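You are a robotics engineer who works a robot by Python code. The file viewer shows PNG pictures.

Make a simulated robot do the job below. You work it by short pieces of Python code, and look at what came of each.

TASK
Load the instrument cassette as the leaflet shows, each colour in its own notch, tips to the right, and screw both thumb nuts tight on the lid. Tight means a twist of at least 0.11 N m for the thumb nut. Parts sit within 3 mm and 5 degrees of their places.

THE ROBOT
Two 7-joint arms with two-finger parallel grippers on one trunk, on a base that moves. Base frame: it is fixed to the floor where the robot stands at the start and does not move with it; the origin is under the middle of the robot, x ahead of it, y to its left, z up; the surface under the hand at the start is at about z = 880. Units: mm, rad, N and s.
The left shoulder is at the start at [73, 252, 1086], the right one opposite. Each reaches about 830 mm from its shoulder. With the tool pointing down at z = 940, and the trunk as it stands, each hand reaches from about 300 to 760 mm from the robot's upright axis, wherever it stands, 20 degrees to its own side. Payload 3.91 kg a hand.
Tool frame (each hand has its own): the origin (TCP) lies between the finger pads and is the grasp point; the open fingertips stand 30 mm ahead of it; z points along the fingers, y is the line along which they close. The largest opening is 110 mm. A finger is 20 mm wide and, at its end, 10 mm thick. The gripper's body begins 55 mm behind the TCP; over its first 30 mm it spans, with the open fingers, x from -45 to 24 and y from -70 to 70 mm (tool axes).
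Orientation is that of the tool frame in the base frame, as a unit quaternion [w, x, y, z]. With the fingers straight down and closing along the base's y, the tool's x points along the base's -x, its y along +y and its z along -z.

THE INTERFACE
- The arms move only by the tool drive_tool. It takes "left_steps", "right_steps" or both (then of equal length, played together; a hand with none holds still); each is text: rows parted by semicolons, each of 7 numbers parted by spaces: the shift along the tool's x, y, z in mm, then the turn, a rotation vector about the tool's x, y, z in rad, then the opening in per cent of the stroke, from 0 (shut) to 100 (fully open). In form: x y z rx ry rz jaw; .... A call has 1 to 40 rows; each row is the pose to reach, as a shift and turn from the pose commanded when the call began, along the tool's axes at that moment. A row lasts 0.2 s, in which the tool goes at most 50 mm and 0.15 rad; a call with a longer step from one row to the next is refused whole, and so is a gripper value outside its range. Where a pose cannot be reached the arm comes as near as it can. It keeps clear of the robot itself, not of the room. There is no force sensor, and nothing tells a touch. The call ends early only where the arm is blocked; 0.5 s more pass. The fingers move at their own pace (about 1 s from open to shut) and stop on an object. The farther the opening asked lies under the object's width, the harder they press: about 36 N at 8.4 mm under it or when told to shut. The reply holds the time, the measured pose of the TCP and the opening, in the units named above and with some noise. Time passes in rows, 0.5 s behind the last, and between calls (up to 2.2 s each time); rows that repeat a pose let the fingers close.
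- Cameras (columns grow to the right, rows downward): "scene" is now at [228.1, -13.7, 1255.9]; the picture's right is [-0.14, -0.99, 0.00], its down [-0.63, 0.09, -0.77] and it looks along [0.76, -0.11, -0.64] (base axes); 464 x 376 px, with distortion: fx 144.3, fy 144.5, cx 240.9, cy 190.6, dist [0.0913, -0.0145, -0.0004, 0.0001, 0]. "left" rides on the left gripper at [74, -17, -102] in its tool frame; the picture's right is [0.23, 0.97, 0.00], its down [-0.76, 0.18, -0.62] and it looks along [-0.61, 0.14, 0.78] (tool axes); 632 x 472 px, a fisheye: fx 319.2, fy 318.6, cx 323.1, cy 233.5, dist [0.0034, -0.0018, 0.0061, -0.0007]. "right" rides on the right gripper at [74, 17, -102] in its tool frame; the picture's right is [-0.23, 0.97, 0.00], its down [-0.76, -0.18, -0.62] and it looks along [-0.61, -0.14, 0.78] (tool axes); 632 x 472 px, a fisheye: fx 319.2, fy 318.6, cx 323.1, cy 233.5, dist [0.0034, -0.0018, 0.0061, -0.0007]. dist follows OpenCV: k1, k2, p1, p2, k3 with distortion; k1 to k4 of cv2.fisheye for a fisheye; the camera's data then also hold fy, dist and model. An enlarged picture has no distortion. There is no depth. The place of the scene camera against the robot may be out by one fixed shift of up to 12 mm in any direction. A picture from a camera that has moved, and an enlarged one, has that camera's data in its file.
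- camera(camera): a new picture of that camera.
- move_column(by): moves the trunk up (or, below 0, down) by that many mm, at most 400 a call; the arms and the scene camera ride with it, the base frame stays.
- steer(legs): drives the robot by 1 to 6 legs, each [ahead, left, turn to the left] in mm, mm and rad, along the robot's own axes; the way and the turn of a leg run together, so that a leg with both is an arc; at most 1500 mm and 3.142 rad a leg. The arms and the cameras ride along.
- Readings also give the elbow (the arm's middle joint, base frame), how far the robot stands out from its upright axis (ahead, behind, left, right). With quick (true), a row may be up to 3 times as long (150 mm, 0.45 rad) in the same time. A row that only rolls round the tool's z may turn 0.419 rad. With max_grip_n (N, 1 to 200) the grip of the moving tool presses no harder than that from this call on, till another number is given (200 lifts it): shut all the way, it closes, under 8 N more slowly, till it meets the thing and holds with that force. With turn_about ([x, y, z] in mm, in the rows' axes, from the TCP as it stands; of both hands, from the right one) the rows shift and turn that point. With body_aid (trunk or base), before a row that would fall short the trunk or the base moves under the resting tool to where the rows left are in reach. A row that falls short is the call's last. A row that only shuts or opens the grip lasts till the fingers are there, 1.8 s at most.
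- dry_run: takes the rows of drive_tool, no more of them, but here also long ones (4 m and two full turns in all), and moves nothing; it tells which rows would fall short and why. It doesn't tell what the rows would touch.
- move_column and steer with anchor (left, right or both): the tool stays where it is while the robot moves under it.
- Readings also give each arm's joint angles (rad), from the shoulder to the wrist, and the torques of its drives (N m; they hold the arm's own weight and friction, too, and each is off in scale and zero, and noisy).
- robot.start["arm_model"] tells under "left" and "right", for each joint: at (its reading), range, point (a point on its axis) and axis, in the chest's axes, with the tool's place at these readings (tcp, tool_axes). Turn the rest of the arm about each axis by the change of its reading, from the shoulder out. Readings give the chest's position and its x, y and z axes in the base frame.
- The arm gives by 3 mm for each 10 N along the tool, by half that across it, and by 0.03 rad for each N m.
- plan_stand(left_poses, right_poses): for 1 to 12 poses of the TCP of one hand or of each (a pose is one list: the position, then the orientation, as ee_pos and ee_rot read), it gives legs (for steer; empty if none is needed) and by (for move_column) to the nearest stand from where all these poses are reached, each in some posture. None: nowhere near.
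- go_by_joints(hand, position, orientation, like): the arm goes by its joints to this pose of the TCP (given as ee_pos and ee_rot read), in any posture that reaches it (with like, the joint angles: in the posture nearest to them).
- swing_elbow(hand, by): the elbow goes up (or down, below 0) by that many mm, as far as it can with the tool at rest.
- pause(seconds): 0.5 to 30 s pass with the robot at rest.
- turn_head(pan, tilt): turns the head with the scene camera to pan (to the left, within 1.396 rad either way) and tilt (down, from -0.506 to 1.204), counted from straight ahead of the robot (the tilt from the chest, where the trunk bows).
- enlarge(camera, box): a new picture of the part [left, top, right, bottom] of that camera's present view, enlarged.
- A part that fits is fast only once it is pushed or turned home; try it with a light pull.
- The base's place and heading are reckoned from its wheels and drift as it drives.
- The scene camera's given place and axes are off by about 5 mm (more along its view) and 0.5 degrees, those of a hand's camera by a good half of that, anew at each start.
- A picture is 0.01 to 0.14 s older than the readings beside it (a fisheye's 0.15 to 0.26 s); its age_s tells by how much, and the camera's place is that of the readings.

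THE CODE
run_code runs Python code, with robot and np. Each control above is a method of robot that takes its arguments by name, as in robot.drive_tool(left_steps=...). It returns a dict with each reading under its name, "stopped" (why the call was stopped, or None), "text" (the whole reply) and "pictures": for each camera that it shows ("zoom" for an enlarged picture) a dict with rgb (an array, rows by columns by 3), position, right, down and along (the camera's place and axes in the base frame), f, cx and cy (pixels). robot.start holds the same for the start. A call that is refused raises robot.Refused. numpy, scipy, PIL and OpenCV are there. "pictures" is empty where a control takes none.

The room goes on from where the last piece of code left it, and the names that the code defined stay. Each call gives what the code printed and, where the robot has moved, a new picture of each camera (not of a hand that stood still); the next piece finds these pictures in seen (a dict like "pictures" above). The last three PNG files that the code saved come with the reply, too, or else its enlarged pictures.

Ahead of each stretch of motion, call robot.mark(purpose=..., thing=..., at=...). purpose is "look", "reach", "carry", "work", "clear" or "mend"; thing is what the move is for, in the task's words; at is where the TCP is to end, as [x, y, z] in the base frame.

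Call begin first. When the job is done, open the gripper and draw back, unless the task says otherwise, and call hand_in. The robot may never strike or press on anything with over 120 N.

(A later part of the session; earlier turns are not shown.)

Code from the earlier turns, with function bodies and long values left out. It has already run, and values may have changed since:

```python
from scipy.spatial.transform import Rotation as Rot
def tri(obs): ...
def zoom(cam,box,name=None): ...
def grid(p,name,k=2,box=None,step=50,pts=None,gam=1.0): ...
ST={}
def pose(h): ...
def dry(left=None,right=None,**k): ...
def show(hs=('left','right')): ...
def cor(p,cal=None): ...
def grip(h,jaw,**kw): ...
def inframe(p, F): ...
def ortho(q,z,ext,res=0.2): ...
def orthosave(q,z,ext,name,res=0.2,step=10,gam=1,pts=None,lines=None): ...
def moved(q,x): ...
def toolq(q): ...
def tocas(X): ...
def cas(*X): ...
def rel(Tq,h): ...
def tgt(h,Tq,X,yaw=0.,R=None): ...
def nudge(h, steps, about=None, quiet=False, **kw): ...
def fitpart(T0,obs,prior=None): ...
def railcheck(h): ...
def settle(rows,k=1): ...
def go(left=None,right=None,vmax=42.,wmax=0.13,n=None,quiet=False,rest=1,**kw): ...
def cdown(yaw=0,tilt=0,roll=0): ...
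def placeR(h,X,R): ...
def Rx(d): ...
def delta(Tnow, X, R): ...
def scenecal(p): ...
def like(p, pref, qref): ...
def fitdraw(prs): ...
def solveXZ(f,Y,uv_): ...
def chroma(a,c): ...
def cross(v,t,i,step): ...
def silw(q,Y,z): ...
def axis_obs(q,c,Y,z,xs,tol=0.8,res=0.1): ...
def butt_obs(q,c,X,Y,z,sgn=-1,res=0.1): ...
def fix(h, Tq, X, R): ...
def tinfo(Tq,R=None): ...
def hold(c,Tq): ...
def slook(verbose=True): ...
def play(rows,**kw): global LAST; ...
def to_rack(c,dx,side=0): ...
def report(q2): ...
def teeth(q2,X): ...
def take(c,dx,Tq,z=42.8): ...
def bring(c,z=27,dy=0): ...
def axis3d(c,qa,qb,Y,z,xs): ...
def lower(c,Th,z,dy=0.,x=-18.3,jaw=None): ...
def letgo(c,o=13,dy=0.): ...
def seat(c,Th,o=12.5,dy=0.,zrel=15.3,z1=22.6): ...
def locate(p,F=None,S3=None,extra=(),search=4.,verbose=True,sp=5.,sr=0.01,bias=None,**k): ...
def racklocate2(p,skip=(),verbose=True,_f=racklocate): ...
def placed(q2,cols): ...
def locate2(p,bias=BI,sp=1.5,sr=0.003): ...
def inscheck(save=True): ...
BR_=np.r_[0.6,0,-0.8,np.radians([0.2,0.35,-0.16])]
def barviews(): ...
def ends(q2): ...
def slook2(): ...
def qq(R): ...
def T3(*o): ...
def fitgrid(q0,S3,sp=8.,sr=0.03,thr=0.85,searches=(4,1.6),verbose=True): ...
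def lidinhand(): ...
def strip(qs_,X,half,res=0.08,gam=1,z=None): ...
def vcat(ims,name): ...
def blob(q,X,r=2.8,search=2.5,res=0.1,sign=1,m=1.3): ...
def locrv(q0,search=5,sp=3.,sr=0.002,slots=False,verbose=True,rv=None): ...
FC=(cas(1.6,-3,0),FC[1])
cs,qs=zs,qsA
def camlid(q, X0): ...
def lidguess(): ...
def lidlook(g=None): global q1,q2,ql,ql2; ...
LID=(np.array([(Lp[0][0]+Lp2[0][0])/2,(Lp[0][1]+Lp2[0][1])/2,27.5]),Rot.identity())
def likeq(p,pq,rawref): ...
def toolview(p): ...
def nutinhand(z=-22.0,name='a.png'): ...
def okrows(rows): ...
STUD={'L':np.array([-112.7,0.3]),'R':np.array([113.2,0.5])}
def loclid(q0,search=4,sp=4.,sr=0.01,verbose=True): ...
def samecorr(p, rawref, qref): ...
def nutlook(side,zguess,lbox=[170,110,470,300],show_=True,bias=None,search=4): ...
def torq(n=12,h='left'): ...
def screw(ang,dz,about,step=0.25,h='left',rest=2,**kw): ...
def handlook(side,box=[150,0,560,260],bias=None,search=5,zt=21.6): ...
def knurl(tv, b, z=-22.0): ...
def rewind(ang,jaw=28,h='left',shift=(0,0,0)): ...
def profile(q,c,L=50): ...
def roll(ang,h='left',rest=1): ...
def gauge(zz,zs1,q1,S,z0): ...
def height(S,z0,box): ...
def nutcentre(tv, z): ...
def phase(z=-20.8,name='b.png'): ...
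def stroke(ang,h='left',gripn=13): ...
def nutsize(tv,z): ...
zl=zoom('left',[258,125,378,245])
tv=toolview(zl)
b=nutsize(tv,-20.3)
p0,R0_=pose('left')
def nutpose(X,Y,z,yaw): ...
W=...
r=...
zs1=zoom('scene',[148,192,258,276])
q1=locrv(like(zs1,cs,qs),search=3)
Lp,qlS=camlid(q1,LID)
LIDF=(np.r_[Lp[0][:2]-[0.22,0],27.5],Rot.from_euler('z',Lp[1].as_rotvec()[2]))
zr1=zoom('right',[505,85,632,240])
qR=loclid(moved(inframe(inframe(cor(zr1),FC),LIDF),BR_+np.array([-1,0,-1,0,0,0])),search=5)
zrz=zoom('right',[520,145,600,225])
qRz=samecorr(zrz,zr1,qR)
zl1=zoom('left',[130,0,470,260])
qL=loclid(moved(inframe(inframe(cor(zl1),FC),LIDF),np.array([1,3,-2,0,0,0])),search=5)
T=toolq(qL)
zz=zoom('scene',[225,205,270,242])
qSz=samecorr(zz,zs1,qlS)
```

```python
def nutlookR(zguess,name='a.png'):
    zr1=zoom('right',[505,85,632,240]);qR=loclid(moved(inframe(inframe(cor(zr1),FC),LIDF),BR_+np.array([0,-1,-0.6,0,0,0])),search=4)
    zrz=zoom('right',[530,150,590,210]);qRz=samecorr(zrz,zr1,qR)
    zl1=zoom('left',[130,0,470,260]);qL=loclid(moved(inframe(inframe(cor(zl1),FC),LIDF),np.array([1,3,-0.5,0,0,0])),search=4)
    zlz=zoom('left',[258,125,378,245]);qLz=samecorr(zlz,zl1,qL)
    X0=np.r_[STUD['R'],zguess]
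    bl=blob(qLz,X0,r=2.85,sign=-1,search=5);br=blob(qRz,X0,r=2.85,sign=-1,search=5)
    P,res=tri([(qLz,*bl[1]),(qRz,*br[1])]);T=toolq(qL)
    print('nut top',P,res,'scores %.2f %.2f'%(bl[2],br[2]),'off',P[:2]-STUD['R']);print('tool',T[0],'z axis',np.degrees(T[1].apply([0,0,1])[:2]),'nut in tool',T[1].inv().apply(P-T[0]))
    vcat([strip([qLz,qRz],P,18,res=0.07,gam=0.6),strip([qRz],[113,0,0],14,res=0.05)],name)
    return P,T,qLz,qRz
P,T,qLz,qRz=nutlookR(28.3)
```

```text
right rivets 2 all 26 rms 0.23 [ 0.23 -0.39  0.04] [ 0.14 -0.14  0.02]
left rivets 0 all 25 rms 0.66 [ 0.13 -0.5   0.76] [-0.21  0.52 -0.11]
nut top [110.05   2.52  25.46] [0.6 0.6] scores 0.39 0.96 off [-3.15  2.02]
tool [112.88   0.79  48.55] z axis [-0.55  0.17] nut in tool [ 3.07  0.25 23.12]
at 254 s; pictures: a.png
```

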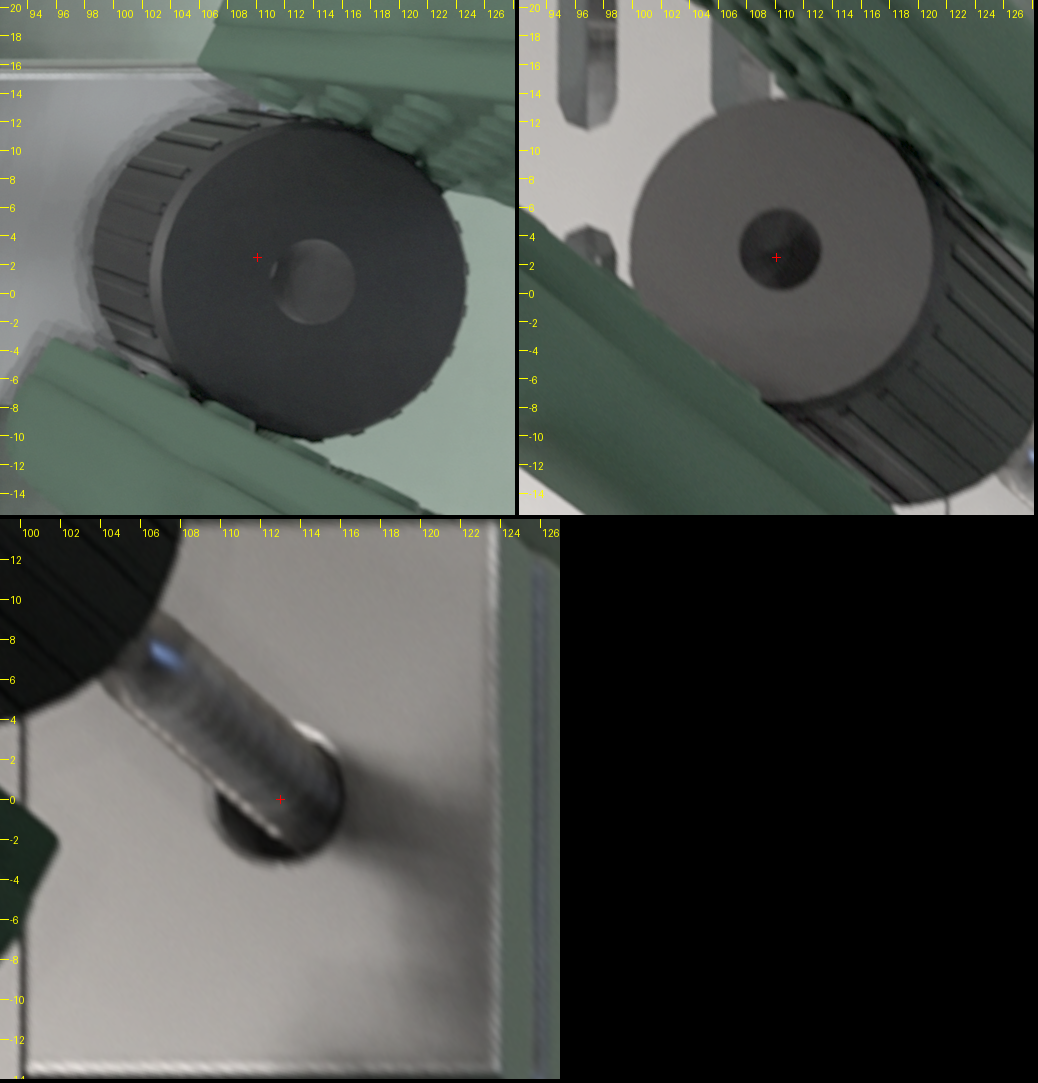

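```python
STUD['R']=np.array([113.3,0.8])
def nutlookR(zguess,name='a.png',hb=(0.1,0.45,-20.3)):
    zr1=zoom('right',[505,85,632,240]);qR=loclid(moved(inframe(inframe(cor(zr1),FC),LIDF),BR_+np.array([0,-1,-0.6,0,0,0])),search=4)
    zrz=zoom('right',[530,150,590,210]);qRz=samecorr(zrz,zr1,qR)
    zl1=zoom('left',[130,0,470,260]);qL=loclid(moved(inframe(inframe(cor(zl1),FC),LIDF),np.array([1,3,-0.5,0,0,0])),search=4)
    zlz=zoom('left',[258,125,378,245]);qLz=samecorr(zlz,zl1,qL);tv=toolview(zlz)
    cands=[blob(tv,hb,r=2.85,sign=s_,search=1.5) for s_ in(-1,1)];bl=max(cands,key=lambda a:a[2])
    X0=np.r_[STUD['R'],zguess];br=blob(qRz,X0,r=2.85,sign=-1,search=5)
    P,res=tri([(qLz,*bl[1]),(qRz,*br[1])]);T=toolq(qL)
    print('nut top',P,res,'scores %.2f %.2f'%(bl[2],br[2]),'off',P[:2]-STUD['R']);print('tool',T[0],'z axis',np.degrees(T[1].apply([0,0,1])[:2]),'nut in tool',T[1].inv().apply(P-T[0]))
    vcat([strip([qLz,qRz],P,18,res=0.07,gam=0.6)],name)
    return P,T,qLz,qRz
nudge('left',[(0.6,-0.4,-2),(0.6,-0.4,-4),(0.6,-0.4,-4),(0.6,-0.4,-4)])
P,T,qLz,qRz=nutlookR(23.8)
```

```text
Traceback (most recent call last):
  File "code160", line 13, in <module>
    nudge('left',[(0.6,-0.4,-2),(0.6,-0.4,-4),(0.6,-0.4,-4),(0.6,-0.4,-4)])
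    ~~~~~^^^^^^^^^^^^^^^^^^^^^^^^^^^^^^^^^^^^^^^^^^^^^^^^^^^^^^^^^^^^^^^^^^
  File "code35", line 3, in nudge
    R=pose(h)[1];M=R.inv()*FC[1];rows=[]
      ~~~~^^^
  File "code11", line 7, in pose
    def pose(h): return np.array(ST[h+'_ee_pos'],float),qR(ST[h+'_ee_rot'])
                                                        ~~^^^^^^^^^^^^^^^^^
TypeError: 'dict' object is not callable
at 254 s; pictures: none, as the robot has not moved
```

```python
def qR(q): return Rot.from_quat([q[1],q[2],q[3],q[0]])
show(['left'])
nudge('left',[(0.6,-0.4,-2),(0.6,-0.4,-4),(0.6,-0.4,-4),(0.6,-0.4,-4)])
P,T,qLz,qRz=nutlookR(23.8)
```

```text
left [1378.4 -505.3  955.9] yaw,tilt,roll [-39.26  -0.22   0.29] open 21.0 q [2.543, 0.14, -1.876, 1.656, -1.159, 1.316, 2.482]
t 255.0
left [1377.2 -506.7  951.7] yaw,tilt,roll [-39.37  -0.26   0.39] open 21.0 q [2.55, 0.136, -1.897, 1.663, -1.152, 1.295, 2.48]
right rivets 2 all 23 rms 0.17 [ 0.4  -0.5  -0.36] [ 0.19 -0.07  0.05]
left rivets 0 all 25 rms 0.68 [-0.25  0.3  -0.58] [-0.18  0.33 -0.25]
nut top [113.09   0.26  24.7 ] [0.2 0.2] scores 0.80 0.93 off [-0.21 -0.54]
tool [113.22   0.04  45.38] z axis [-0.41  0.16] nut in tool [ 0.06  0.15 20.68]
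at 255 s; pictures: scene, left, a.png
```

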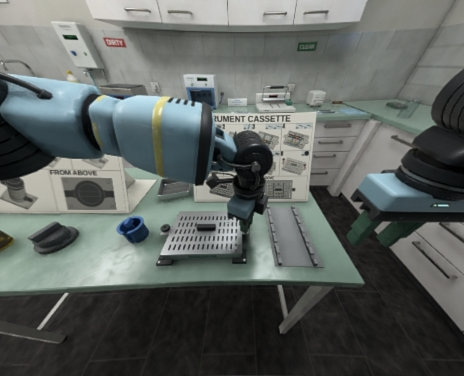

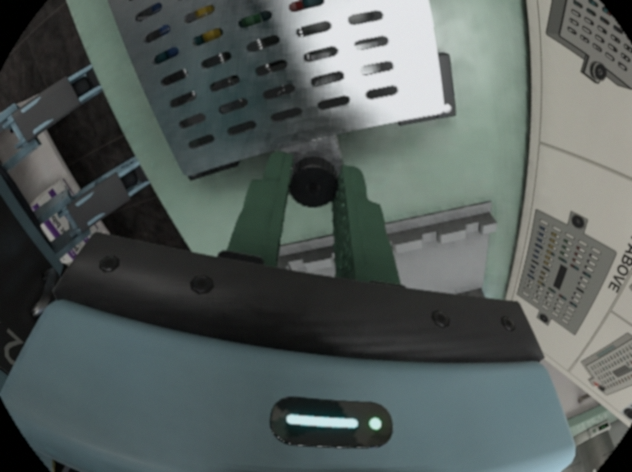

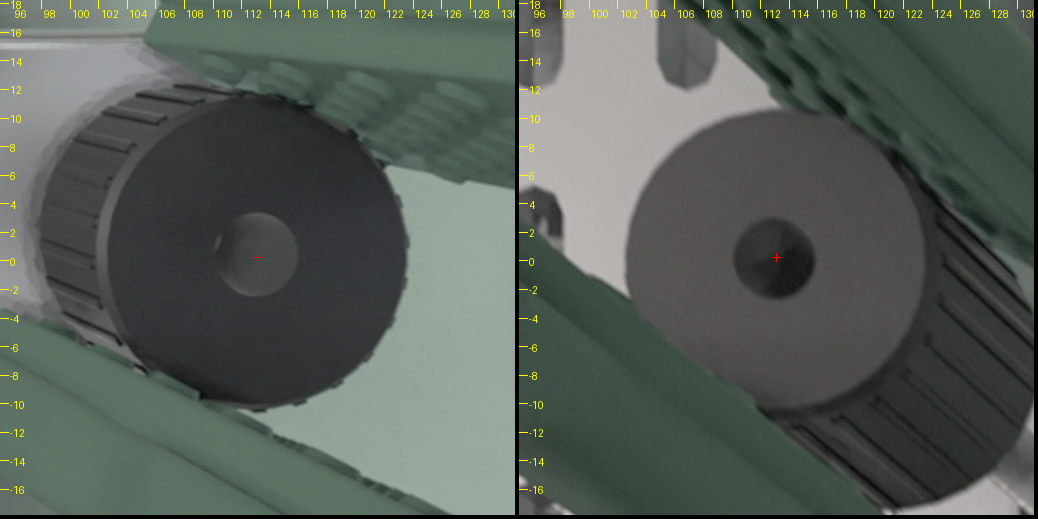

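```python
nudge('left',[(0.2,0.4,-2),(0.2,0.4,-4.5),(0.2,0.4,-7),(0.2,0.4,-9),(0.2,0.4,-10),(0.2,0.4,-10),(0.2,0.4,-10)])
print(ST['left_joint torques'])
P,T,qLz,qRz=nutlookR(16)
```

```text
t 256.5
left [1380.5 -506.   945.3] yaw,tilt,roll [-39.37  -0.37   0.35] open 21.0 q [2.538, 0.131, -1.906, 1.662, -1.164, 1.283, 2.484]
[11.3, 1.72, 4.6, -2.36, 0.07, -0.33, -0.02]
right rivets 2 all 24 rms 0.60 [-0.74 -2.52  0.2 ] [ 0.27 -0.17 -0.22]
left rivets 0 all 26 rms 0.84 [ 0.9  -0.66 -1.  ] [-0.17  0.57 -0.42]
nut top [112.19   0.88  15.58] [0.6 0.6] scores 0.41 0.93 off [-1.11  0.08]
tool [113.79   0.39  36.77] z axis [-0.64  0.24] nut in tool [ 1.39 -0.29 21.2 ]
at 258 s; pictures: scene, left, a.png
```

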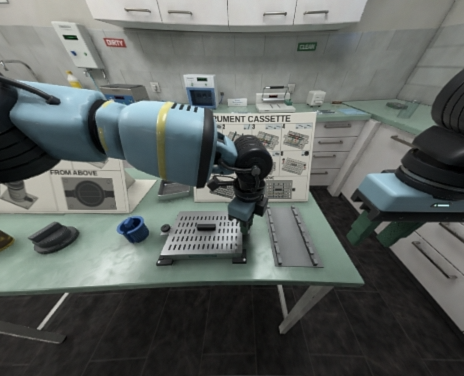

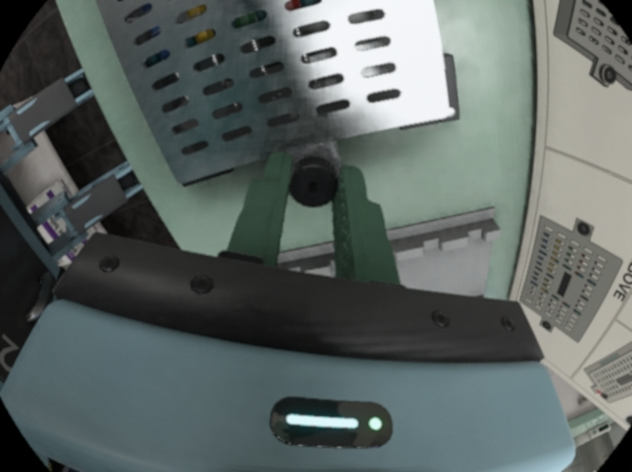

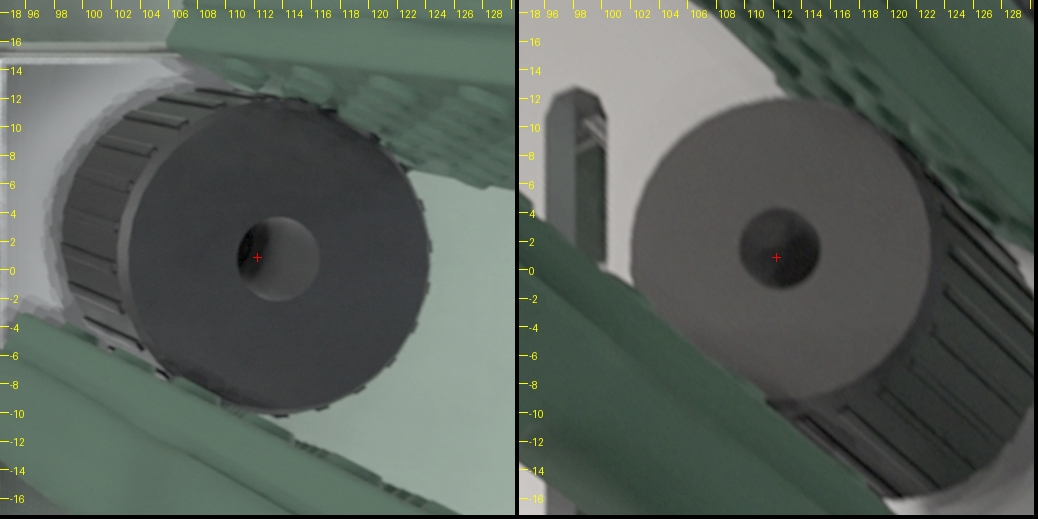

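```python
robot.mark(purpose='work',thing='thumb nut',at=[float(v) for v in cas(113,0,63)])
ph=phase(z=-20.5,name='a.png')
r=roll(5.37,rest=2);ph=phase(z=-20.5,name='b.png')
```

```text
centre [0.3  0.32] phase (2.53160022418428, 0.02023522498854086)
t 262.2 rows 17
left [1380.1 -505.4  943.9] yaw,tilt,roll [13.21  0.15  0.33] open 21.0 q [2.241, 0.18, -1.548, 1.663, -1.454, 1.604, -2.796]
[11.79, -0.92, 5.68, -0.32, 0.56, -0.1, -0.02] {"left joints allow a turn about the tool's z of": [0.175, -6.283]}
centre [ 0.3  -0.38] phase (4.791018037414864, 0.031503370019555145)
at 262 s; pictures: scene, left, a.png, b.png
```

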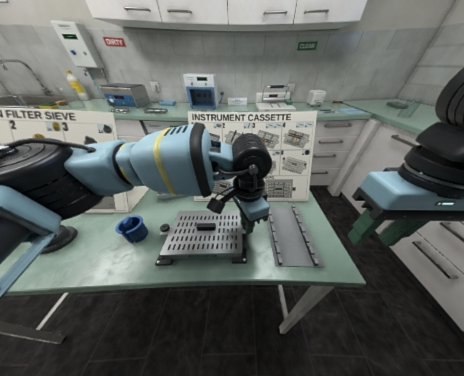

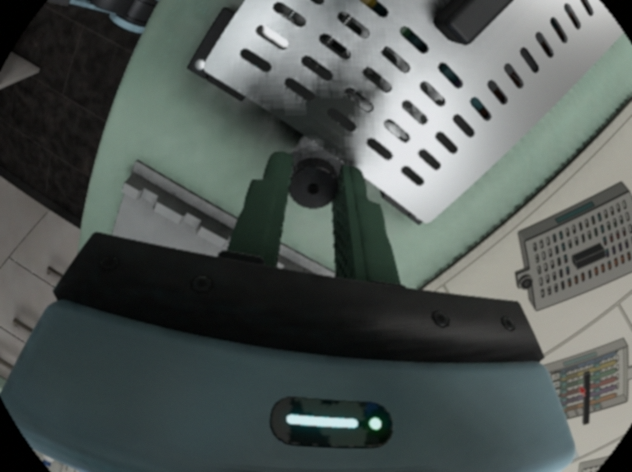

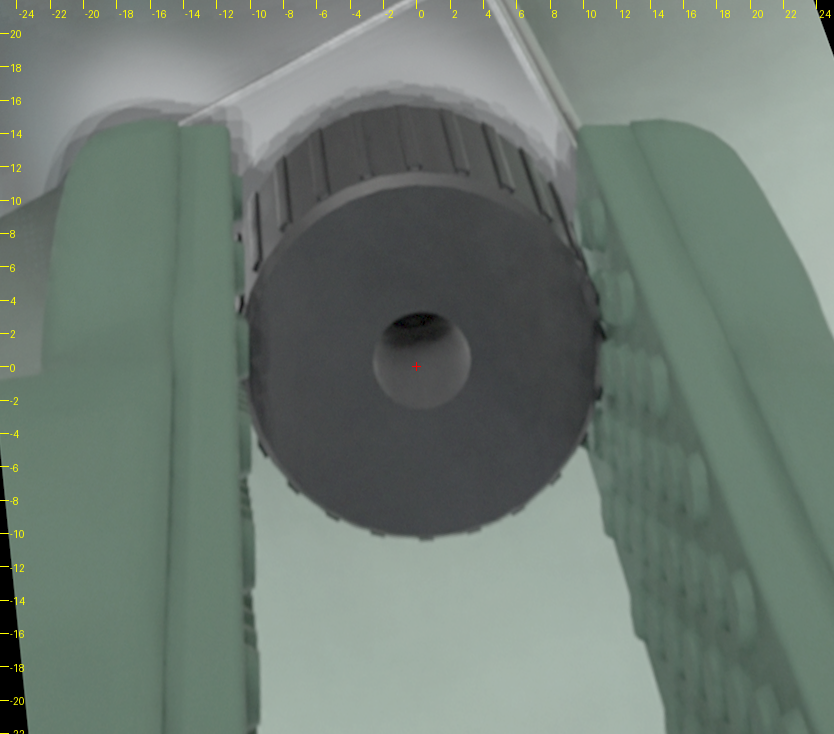

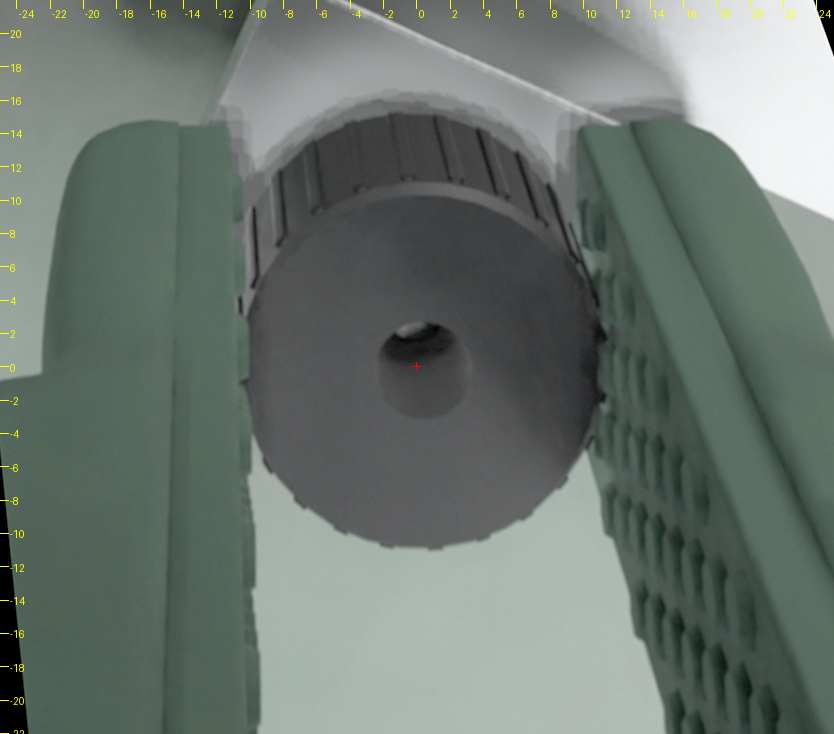

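```python
r=rewind(5.68)
ph=phase(z=-20.0,name='a.png')
zrz=zoom('right',[530,150,590,210]);grid(zrz,'c.png',1.2,gam=0.7)
zl=zoom('left',[258,125,378,245]);tv=toolview(zl);g_=ortho(tv,-20,(-3,3,-3,3),0.1)
r=stroke(5.68);ph=phase(z=-20.0,name='b.png')
```

```text
t 268.9 rows 19
left [1381.3 -505.6  942.6] yaw,tilt,roll [-21.43  -0.02   0.11] open 31.3 q [2.573, 0.122, -1.925, 1.656, -1.127, 1.269, 2.782]
{"left joints allow a turn about the tool's z of": [5.76, -0.524]}
centre [ 0.3  -0.23] phase (-5.856708951447966, 0.019273179755891462)
t 273.4 rows 19
left [1380.9 -505.6  942.4] yaw,tilt,roll [12.86 -0.21  0.14] open 20.9 q [2.234, 0.178, -1.532, 1.658, -1.454, 1.621, -2.801]
[14.28, 0.22, 7.31, -1.61, 0.09, 0.08, -0.05] {"left joints allow a turn about the tool's z of": [0.175, -6.283]}
centre [0.3  0.12] phase (-5.854702631618241, 0.02527109699286045)
at 274 s; pictures: scene, a.png, c.png, b.png
```

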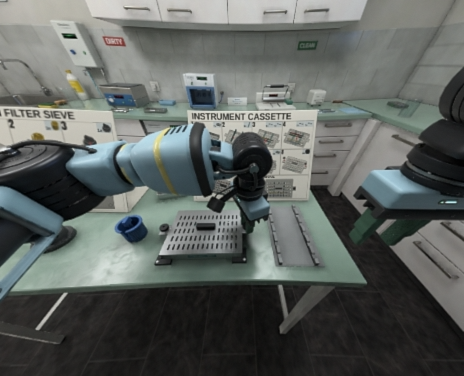

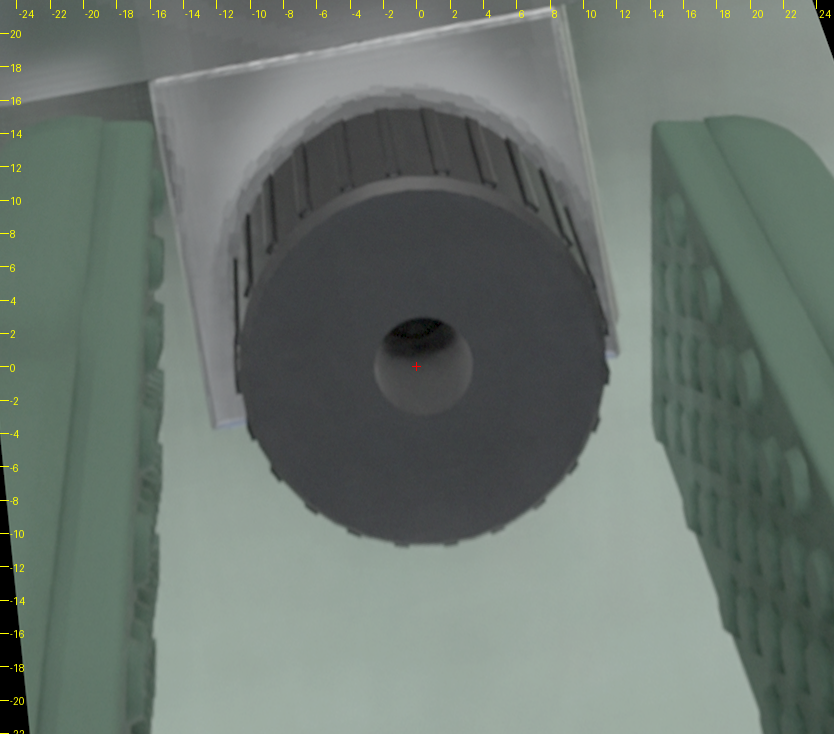

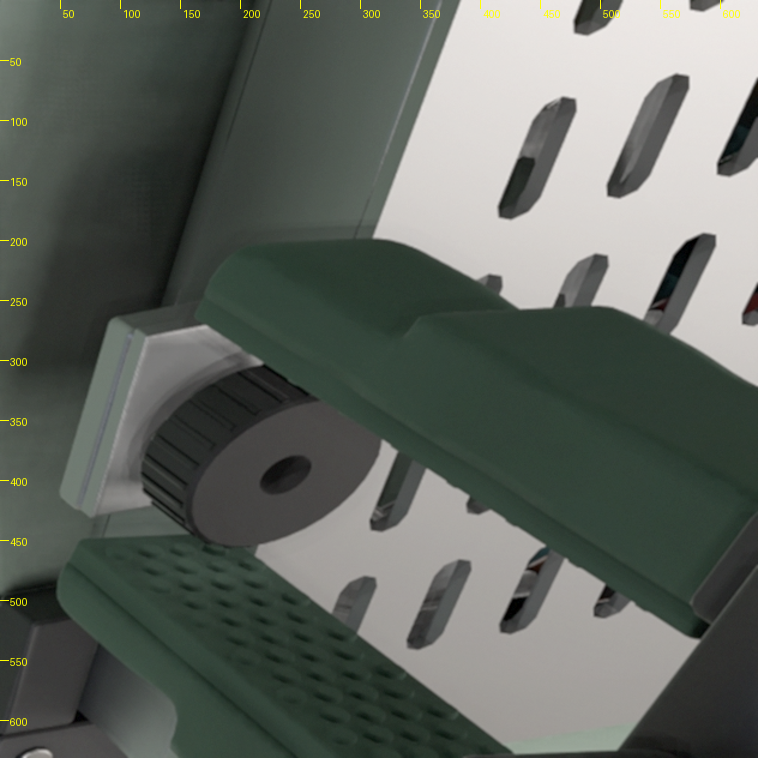

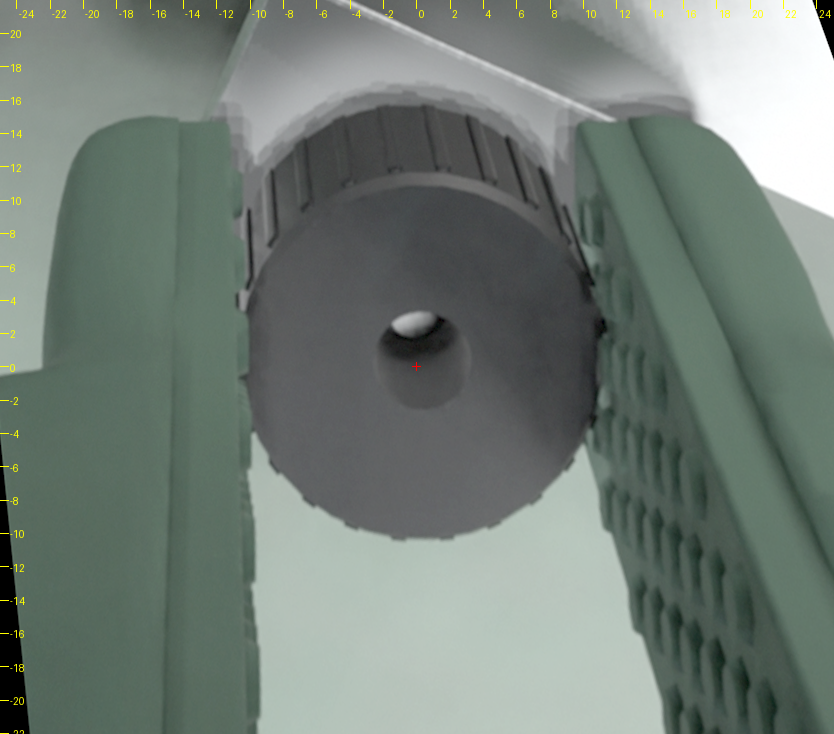

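```python
r=rewind(5.76)
ph=phase(z=-20.3,name='a.png')
r=stroke(5.76);ph=phase(z=-20.3,name='b.png')
```

```text
t 280.0 rows 19
left [1381.  -505.4  942.9] yaw,tilt,roll [-16.55  -0.11  -0.02] open 31.2 q [2.569, 0.122, -1.925, 1.655, -1.129, 1.272, 2.864]
{"left joints allow a turn about the tool's z of": [5.934, -0.524]}
centre [0.3  0.18] phase (-3.755102316290232, 0.025554992110558648)
t 284.9 rows 19
left [1380.8 -505.4  942.3] yaw,tilt,roll [12.97 -0.19  0.37] open 19.8 q [2.211, 0.176, -1.531, 1.658, -1.473, 1.623, -2.8]
[13.89, 0.71, 6.78, -0.97, 0.06, 0.32, 0.03] {"left joints allow a turn about the tool's z of": [0.175, -6.283]}
centre [0.3  1.03] phase (-4.975650363428189, 0.03509423263491179)
at 285 s; pictures: scene, a.png, b.png
```

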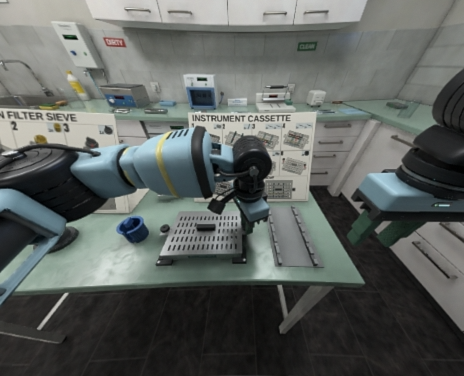

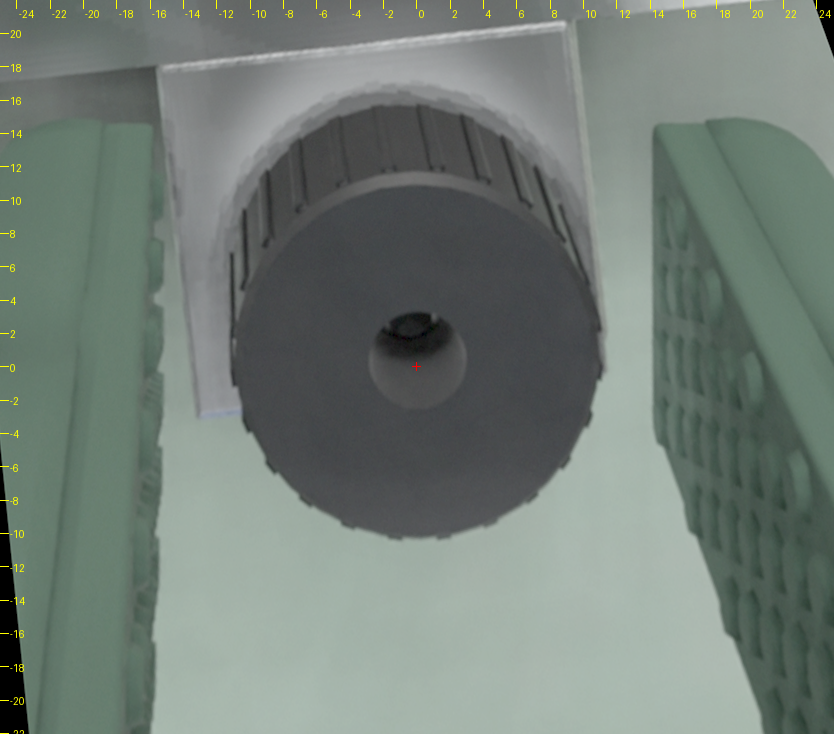

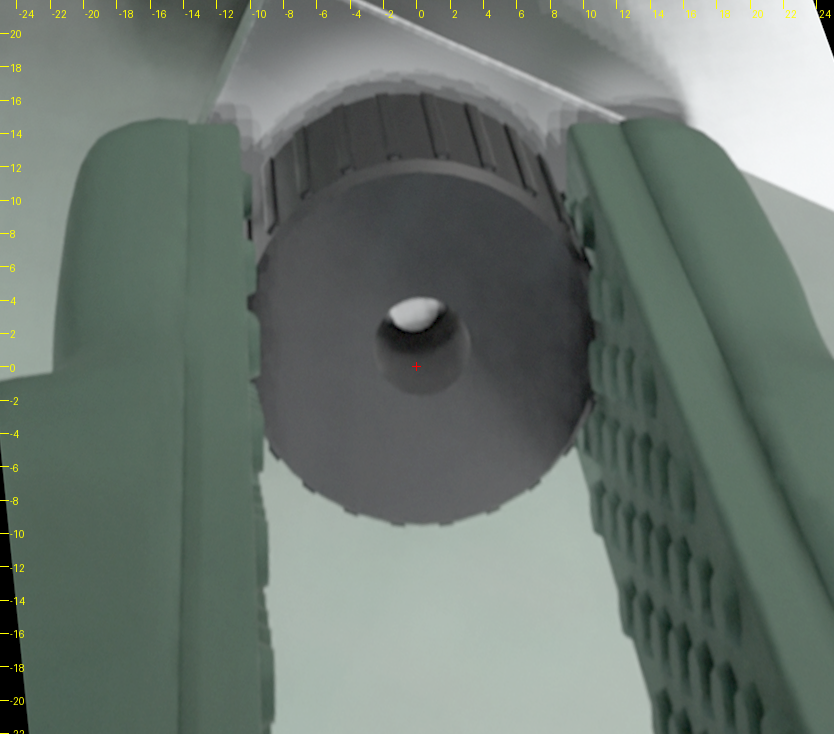

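```python
r=rewind(5.498)
ph=phase(z=-20.6,name='a.png')
r=stroke(4.6,gripn=22);ph=phase(z=-20.6,name='b.png')
```

```text
t 291.4 rows 18
left [1380.2 -506.9  942.7] yaw,tilt,roll [-31.94  -0.22  -0.06] open 30.7 q [2.532, 0.134, -1.881, 1.66, -1.173, 1.309, 2.62]
{"left joints allow a turn about the tool's z of": [5.585, -0.698]}
centre [0.3  1.07] phase (-3.3267330367201406, 0.025916642575696678)
t 295.2 rows 16
left [1378.7 -503.2  942.7] yaw,tilt,roll [64.27  0.35 -0.09] open 20.0 q [2.239, 0.18, -1.56, 1.658, -1.449, 1.592, -1.911]
[14.2, -0.47, 8.06, -0.71, 0.44, -0.49, -0.02] {"left joints allow a turn about the tool's z of": [1.047, -5.411]}
centre [0.3  1.22] phase (-6.268593195202924, 0.0243434842386639)
at 295 s; pictures: scene, left, a.png, b.png
```

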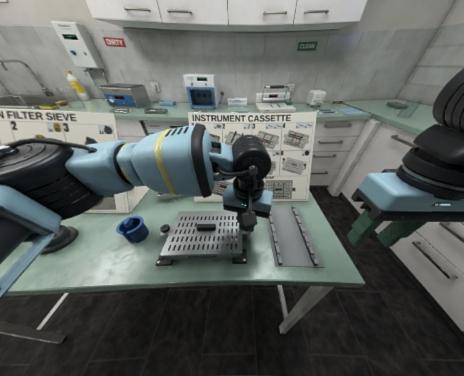

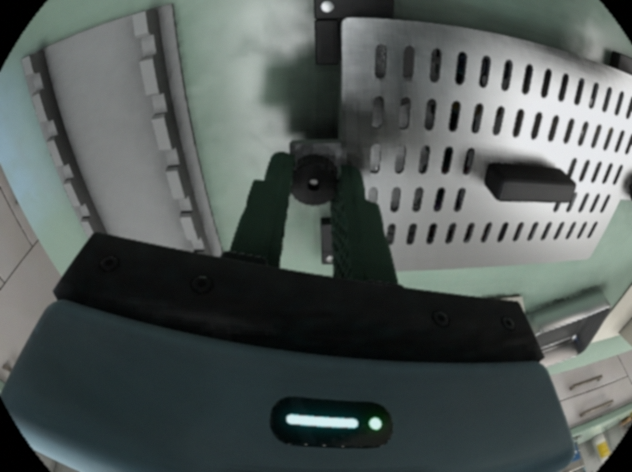

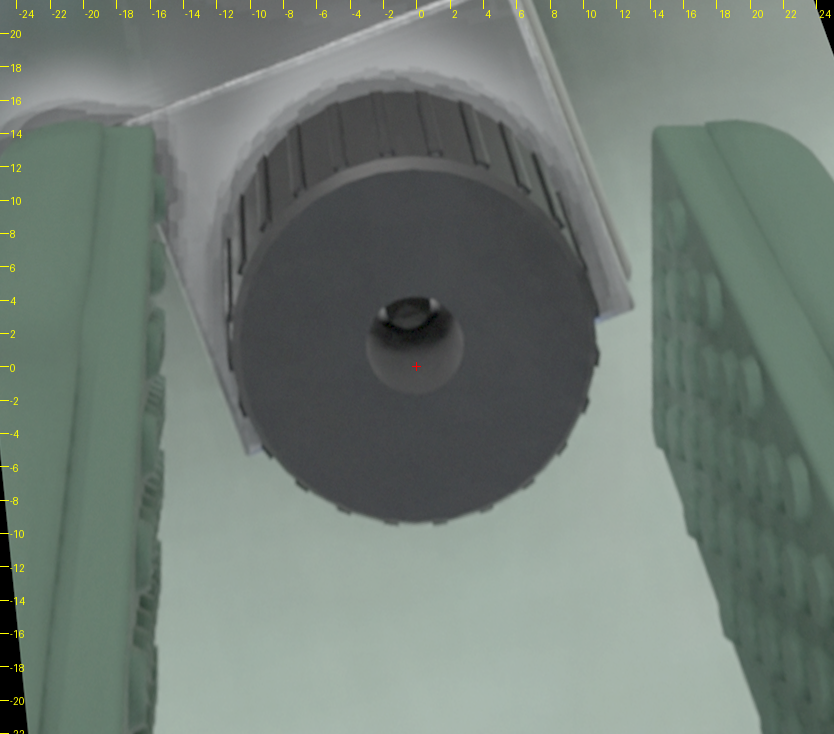

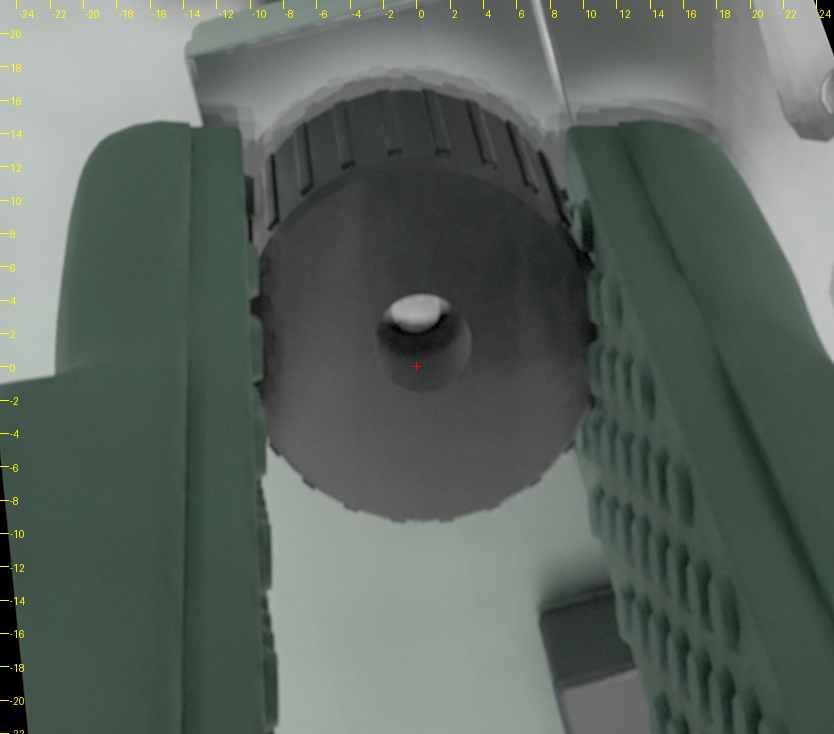

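```python
for a in (0.36,0.3,0.3):
    r=play({'left':np.array([[0,0,0,0,0,a/2,0],[0,0,0,0,0,a,0]],float)});tq=ST['left_joint torques'][6]
    print(ST['time'],'q7',ST['left_joint angles'][6],'torque',tq,'open',ST['left_opening']);robot.camera(camera='left');ph=phase(z=-20.6,name='b.png')
    if tq<-0.16 or ST['left_opening']>20.4:break
```

```text
298.4 q7 -2.264 torque -0.02 open 20.0
centre [0.3  1.22] phase (-5.491879084043176, 0.028677117755157962)
300.3 q7 -2.567 torque -0.03 open 20.0
centre [0.3  1.22] phase (-5.497842340109759, 0.03335161576222775)
302.7 q7 -2.862 torque -0.03 open 20.0
centre [0.3  1.22] phase (-5.532290796009119, 0.028833770172689174)
at 303 s; pictures: scene, left, b.png
```

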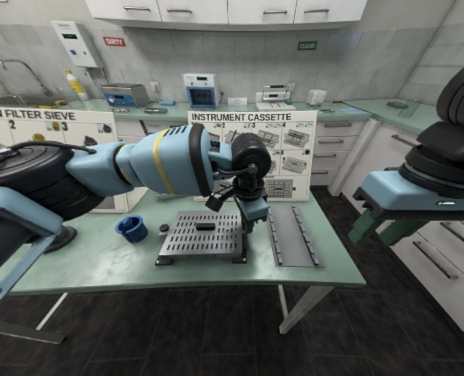

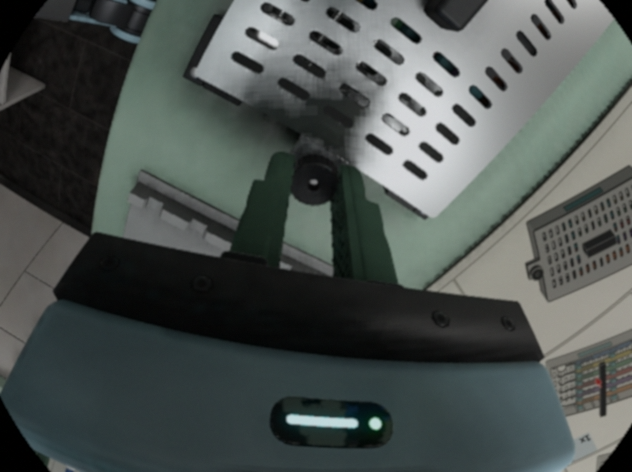

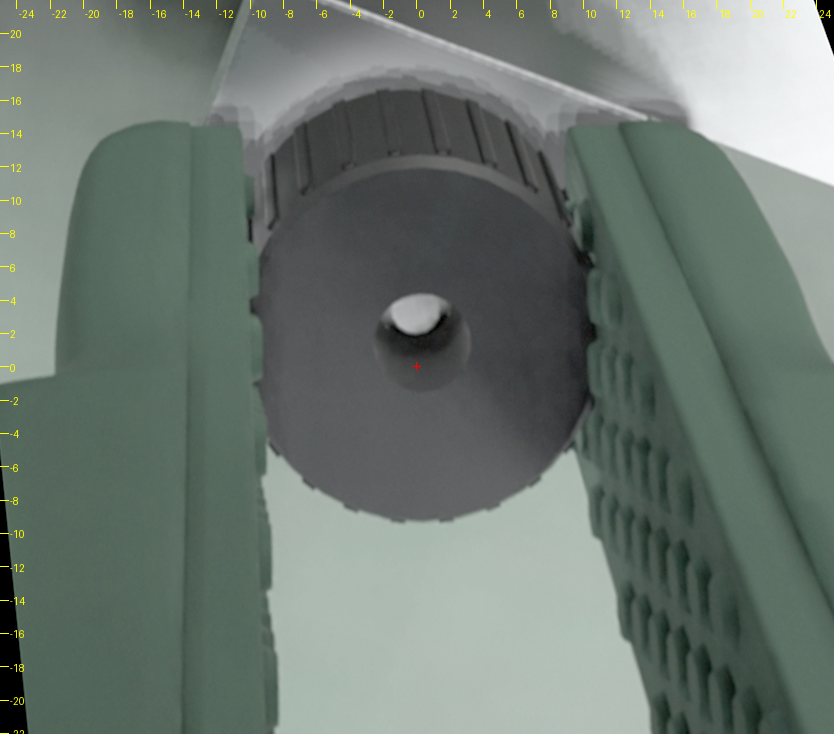

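```python
r=rewind(3.1416)
first=True
for i in range(9):
    a=0.34
    rows=([[0,0,0,0,0,0,0]] if first else [])+[[0,0,0,0,0,a/2,0],[0,0,0,0,0,a,0]];first=False
    r=play({'left':np.array(rows,float)},max_grip_n=24);tq=ST['left_joint torques'][6]
    print(ST['time'],'q7',ST['left_joint angles'][6],'torque',tq,'open',ST['left_opening'])
    if tq<-0.12 or ST['left_opening']>20.35:break
robot.camera(camera='left');ph=phase(z=-20.6,name='b.png')
```

```text
t 308.9 rows 13
left [1379.7 -504.8  942.2] yaw,tilt,roll [-170.6     0.22   -0.13] open 30.7 q [2.36, 0.168, -1.688, 1.651, -1.339, 1.482, 0.253]
{"left joints allow a turn about the tool's z of": [3.142, -3.142]}
310.6 q7 -0.08 torque 0.02 open 19.5
311.4 q7 -0.419 torque -0.05 open 19.5
312.3 q7 -0.75 torque -0.02 open 19.5
313.1 q7 -1.086 torque -0.06 open 19.5
313.9 q7 -1.424 torque -0.03 open 19.5
314.7 q7 -1.761 torque -0.03 open 19.5
315.5 q7 -2.098 torque -0.06 open 19.5
316.3 q7 -2.435 torque -0.1 open 19.5
317.1 q7 -2.772 torque -0.2 open 19.5
centre [ 0.3  -3.12] phase (-5.6949212873972295, 0.029523447515245178)
at 317 s; pictures: scene, left, b.png
```

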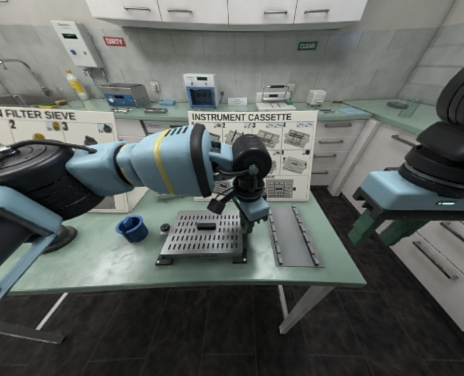

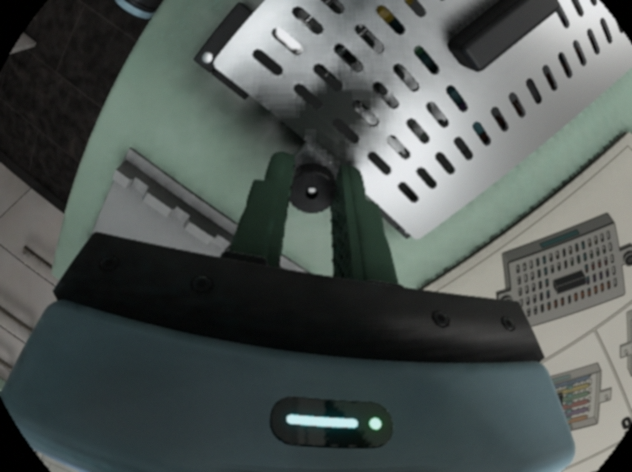

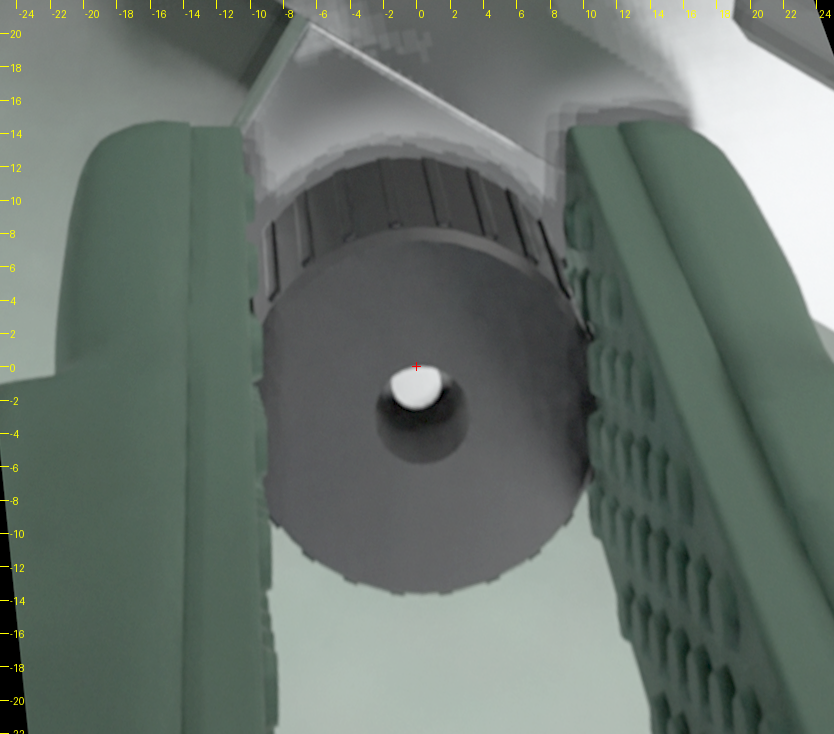

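```python
print(ST['left_joint torques']);show(['left']);print(tocas(pose('left')[0]))
zs1=zoom('scene',[148,192,258,276]);q1=locrv(like(zs1,cs,qs),search=4);Lp,qlS=camlid(q1,LID)
zl1=zoom('left',[170,0,560,260]);qL=loclid(moved(inframe(inframe(cor(zl1),FC),LIDF),np.array([1,2,-1,0,0,0])),search=5);T=toolq(qL);print('tool',T[0],np.degrees(T[1].apply([0,0,1])[:2]),'nut',T[0]+T[1].apply([-3,0.3,20.6]))
zrz=zoom('right',[520,145,600,225]);grid(zrz,'c.png',1.5,gam=0.7)
```

```text
[13.93, -2.66, 8.97, -0.2, 0.26, -2.55, -0.2]
left [1377.2 -504.4  943.5] yaw,tilt,roll [14.71 -0.41  0.4 ] open 19.5 q [2.236, 0.18, -1.545, 1.662, -1.456, 1.618, -2.772]
[110.55  -1.37  64.3 ]
scene rivets 2 all 2 rms 0.03 [ 0.64 -0.19  1.09] [ 0.   -0.02  0.04]
scene n 60 rms 0.15 [-0.08 -0.85 -0.84] [0.05 0.12 0.02]
lid [ 1.14  0.14 27.94] [-0.05 -0.12 -0.02] holes [-111.86    0.18   27.7 ] [114.14   0.1   28.18]
left rivets 1 all 26 rms 0.92 [ 3.29 -5.41 -0.04] [-0.08  0.26  4.37]
tool [110.75  -0.71  33.68] [-0.82 -0.02] nut [112.88   1.08  13.04]
at 317 s; pictures: c.png
```

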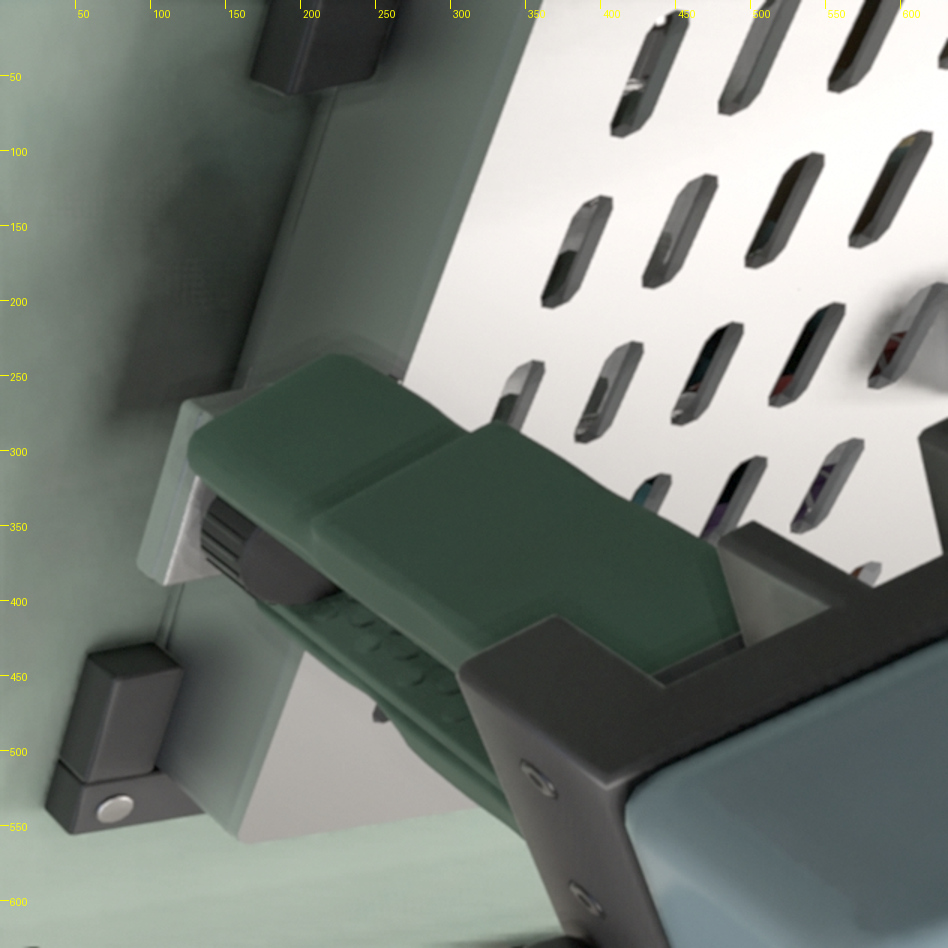

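```python
r=rewind(1.571)
print(ST['left_joint torques'])
zl=zoom('left',[258,125,378,245]);tv=toolview(zl)
orthosave(tv,-20.6,(-25,25,-22,22),'a.png',res=0.06,step=2,gam=0.55,pts=[(0,0)])
zs1=zoom('scene',[148,192,258,276]);q1=locrv(like(zs1,cs,qs),search=4);Lp,qlS=camlid(q1,LID)
zl1=zoom('left',[250,0,632,290]);qL=loclid(moved(inframe(inframe(cor(zl1),FC),LIDF),np.array([0,2,-1,0,0,0])),search=5);T=toolq(qL);print('tool',T[0],np.degrees(T[1].apply([0,0,1])[:2]))
```

```text
t 319.4 rows 9
left [1381.5 -506.7  943.7] yaw,tilt,roll [104.22   0.25   0.05] open 30.7 q [2.264, 0.176, -1.588, 1.658, -1.426, 1.569, -1.211]
{"left joints allow a turn about the tool's z of": [1.745, -4.538]}
[13.27, 1.34, 6.34, -1.12, -0.02, -0.16, -0.05]
scene rivets 2 all 2 rms 0.02 [ 0.46 -0.18  0.9 ] [ 0.   -0.01  0.03]
scene n 53 rms 0.08 [ 0.19 -0.76 -0.65] [0.03 0.13 0.05]
lid [ 1.04  0.19 27.8 ] [-0.03 -0.13 -0.05] holes [-111.96    0.29   27.55] [114.04   0.09  28.05]
left rivets 2 all 34 rms 0.37 [-0.29 -1.64 -1.48] [-0.2   0.01 -0.42]
tool [113.82  -0.4   33.85] [0.01 0.04]
at 319 s; pictures: scene, left, a.png
```

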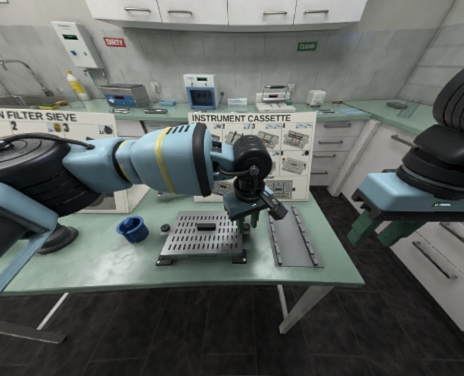

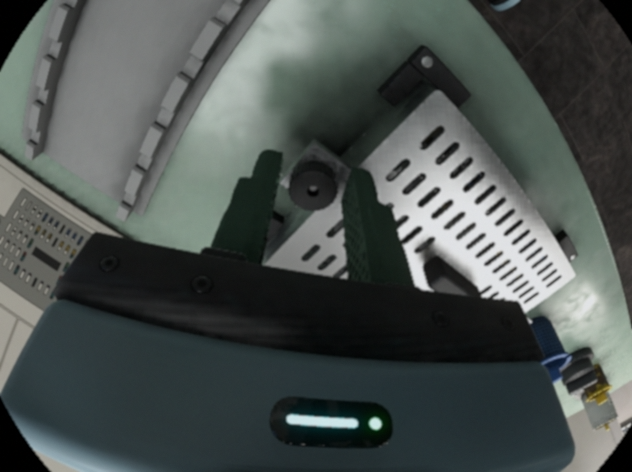

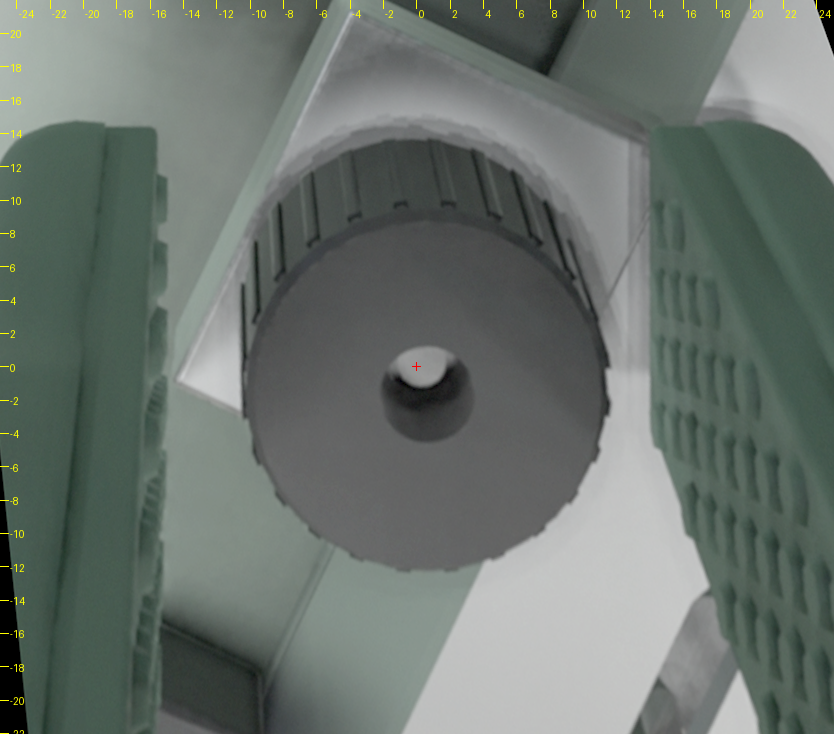

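```python
r=play({'left':np.array([[-1.5,0.35,0,0,0,0,22],[-1.5,0.35,0,0,0,0,0],[-1.5,0.35,0,0,0,0.1,0],[-1.5,0.35,0,0,0,0.2,0]],float)},max_grip_n=24)
print(ST['time'],'q7',ST['left_joint angles'][6],ST['left_joint torques'],'open',ST['left_opening']);robot.camera(camera='left');ph=phase(z=-20.6,name='b.png')
```

```text
321.0 q7 -1.408 [13.4, -0.6, 7.04, -1.49, -0.09, -0.63, -0.29] open 19.5
centre [ 0.3  -0.23] phase (-4.727702960361476, 0.026889438532077797)
at 321 s; pictures: scene, left, b.png
```

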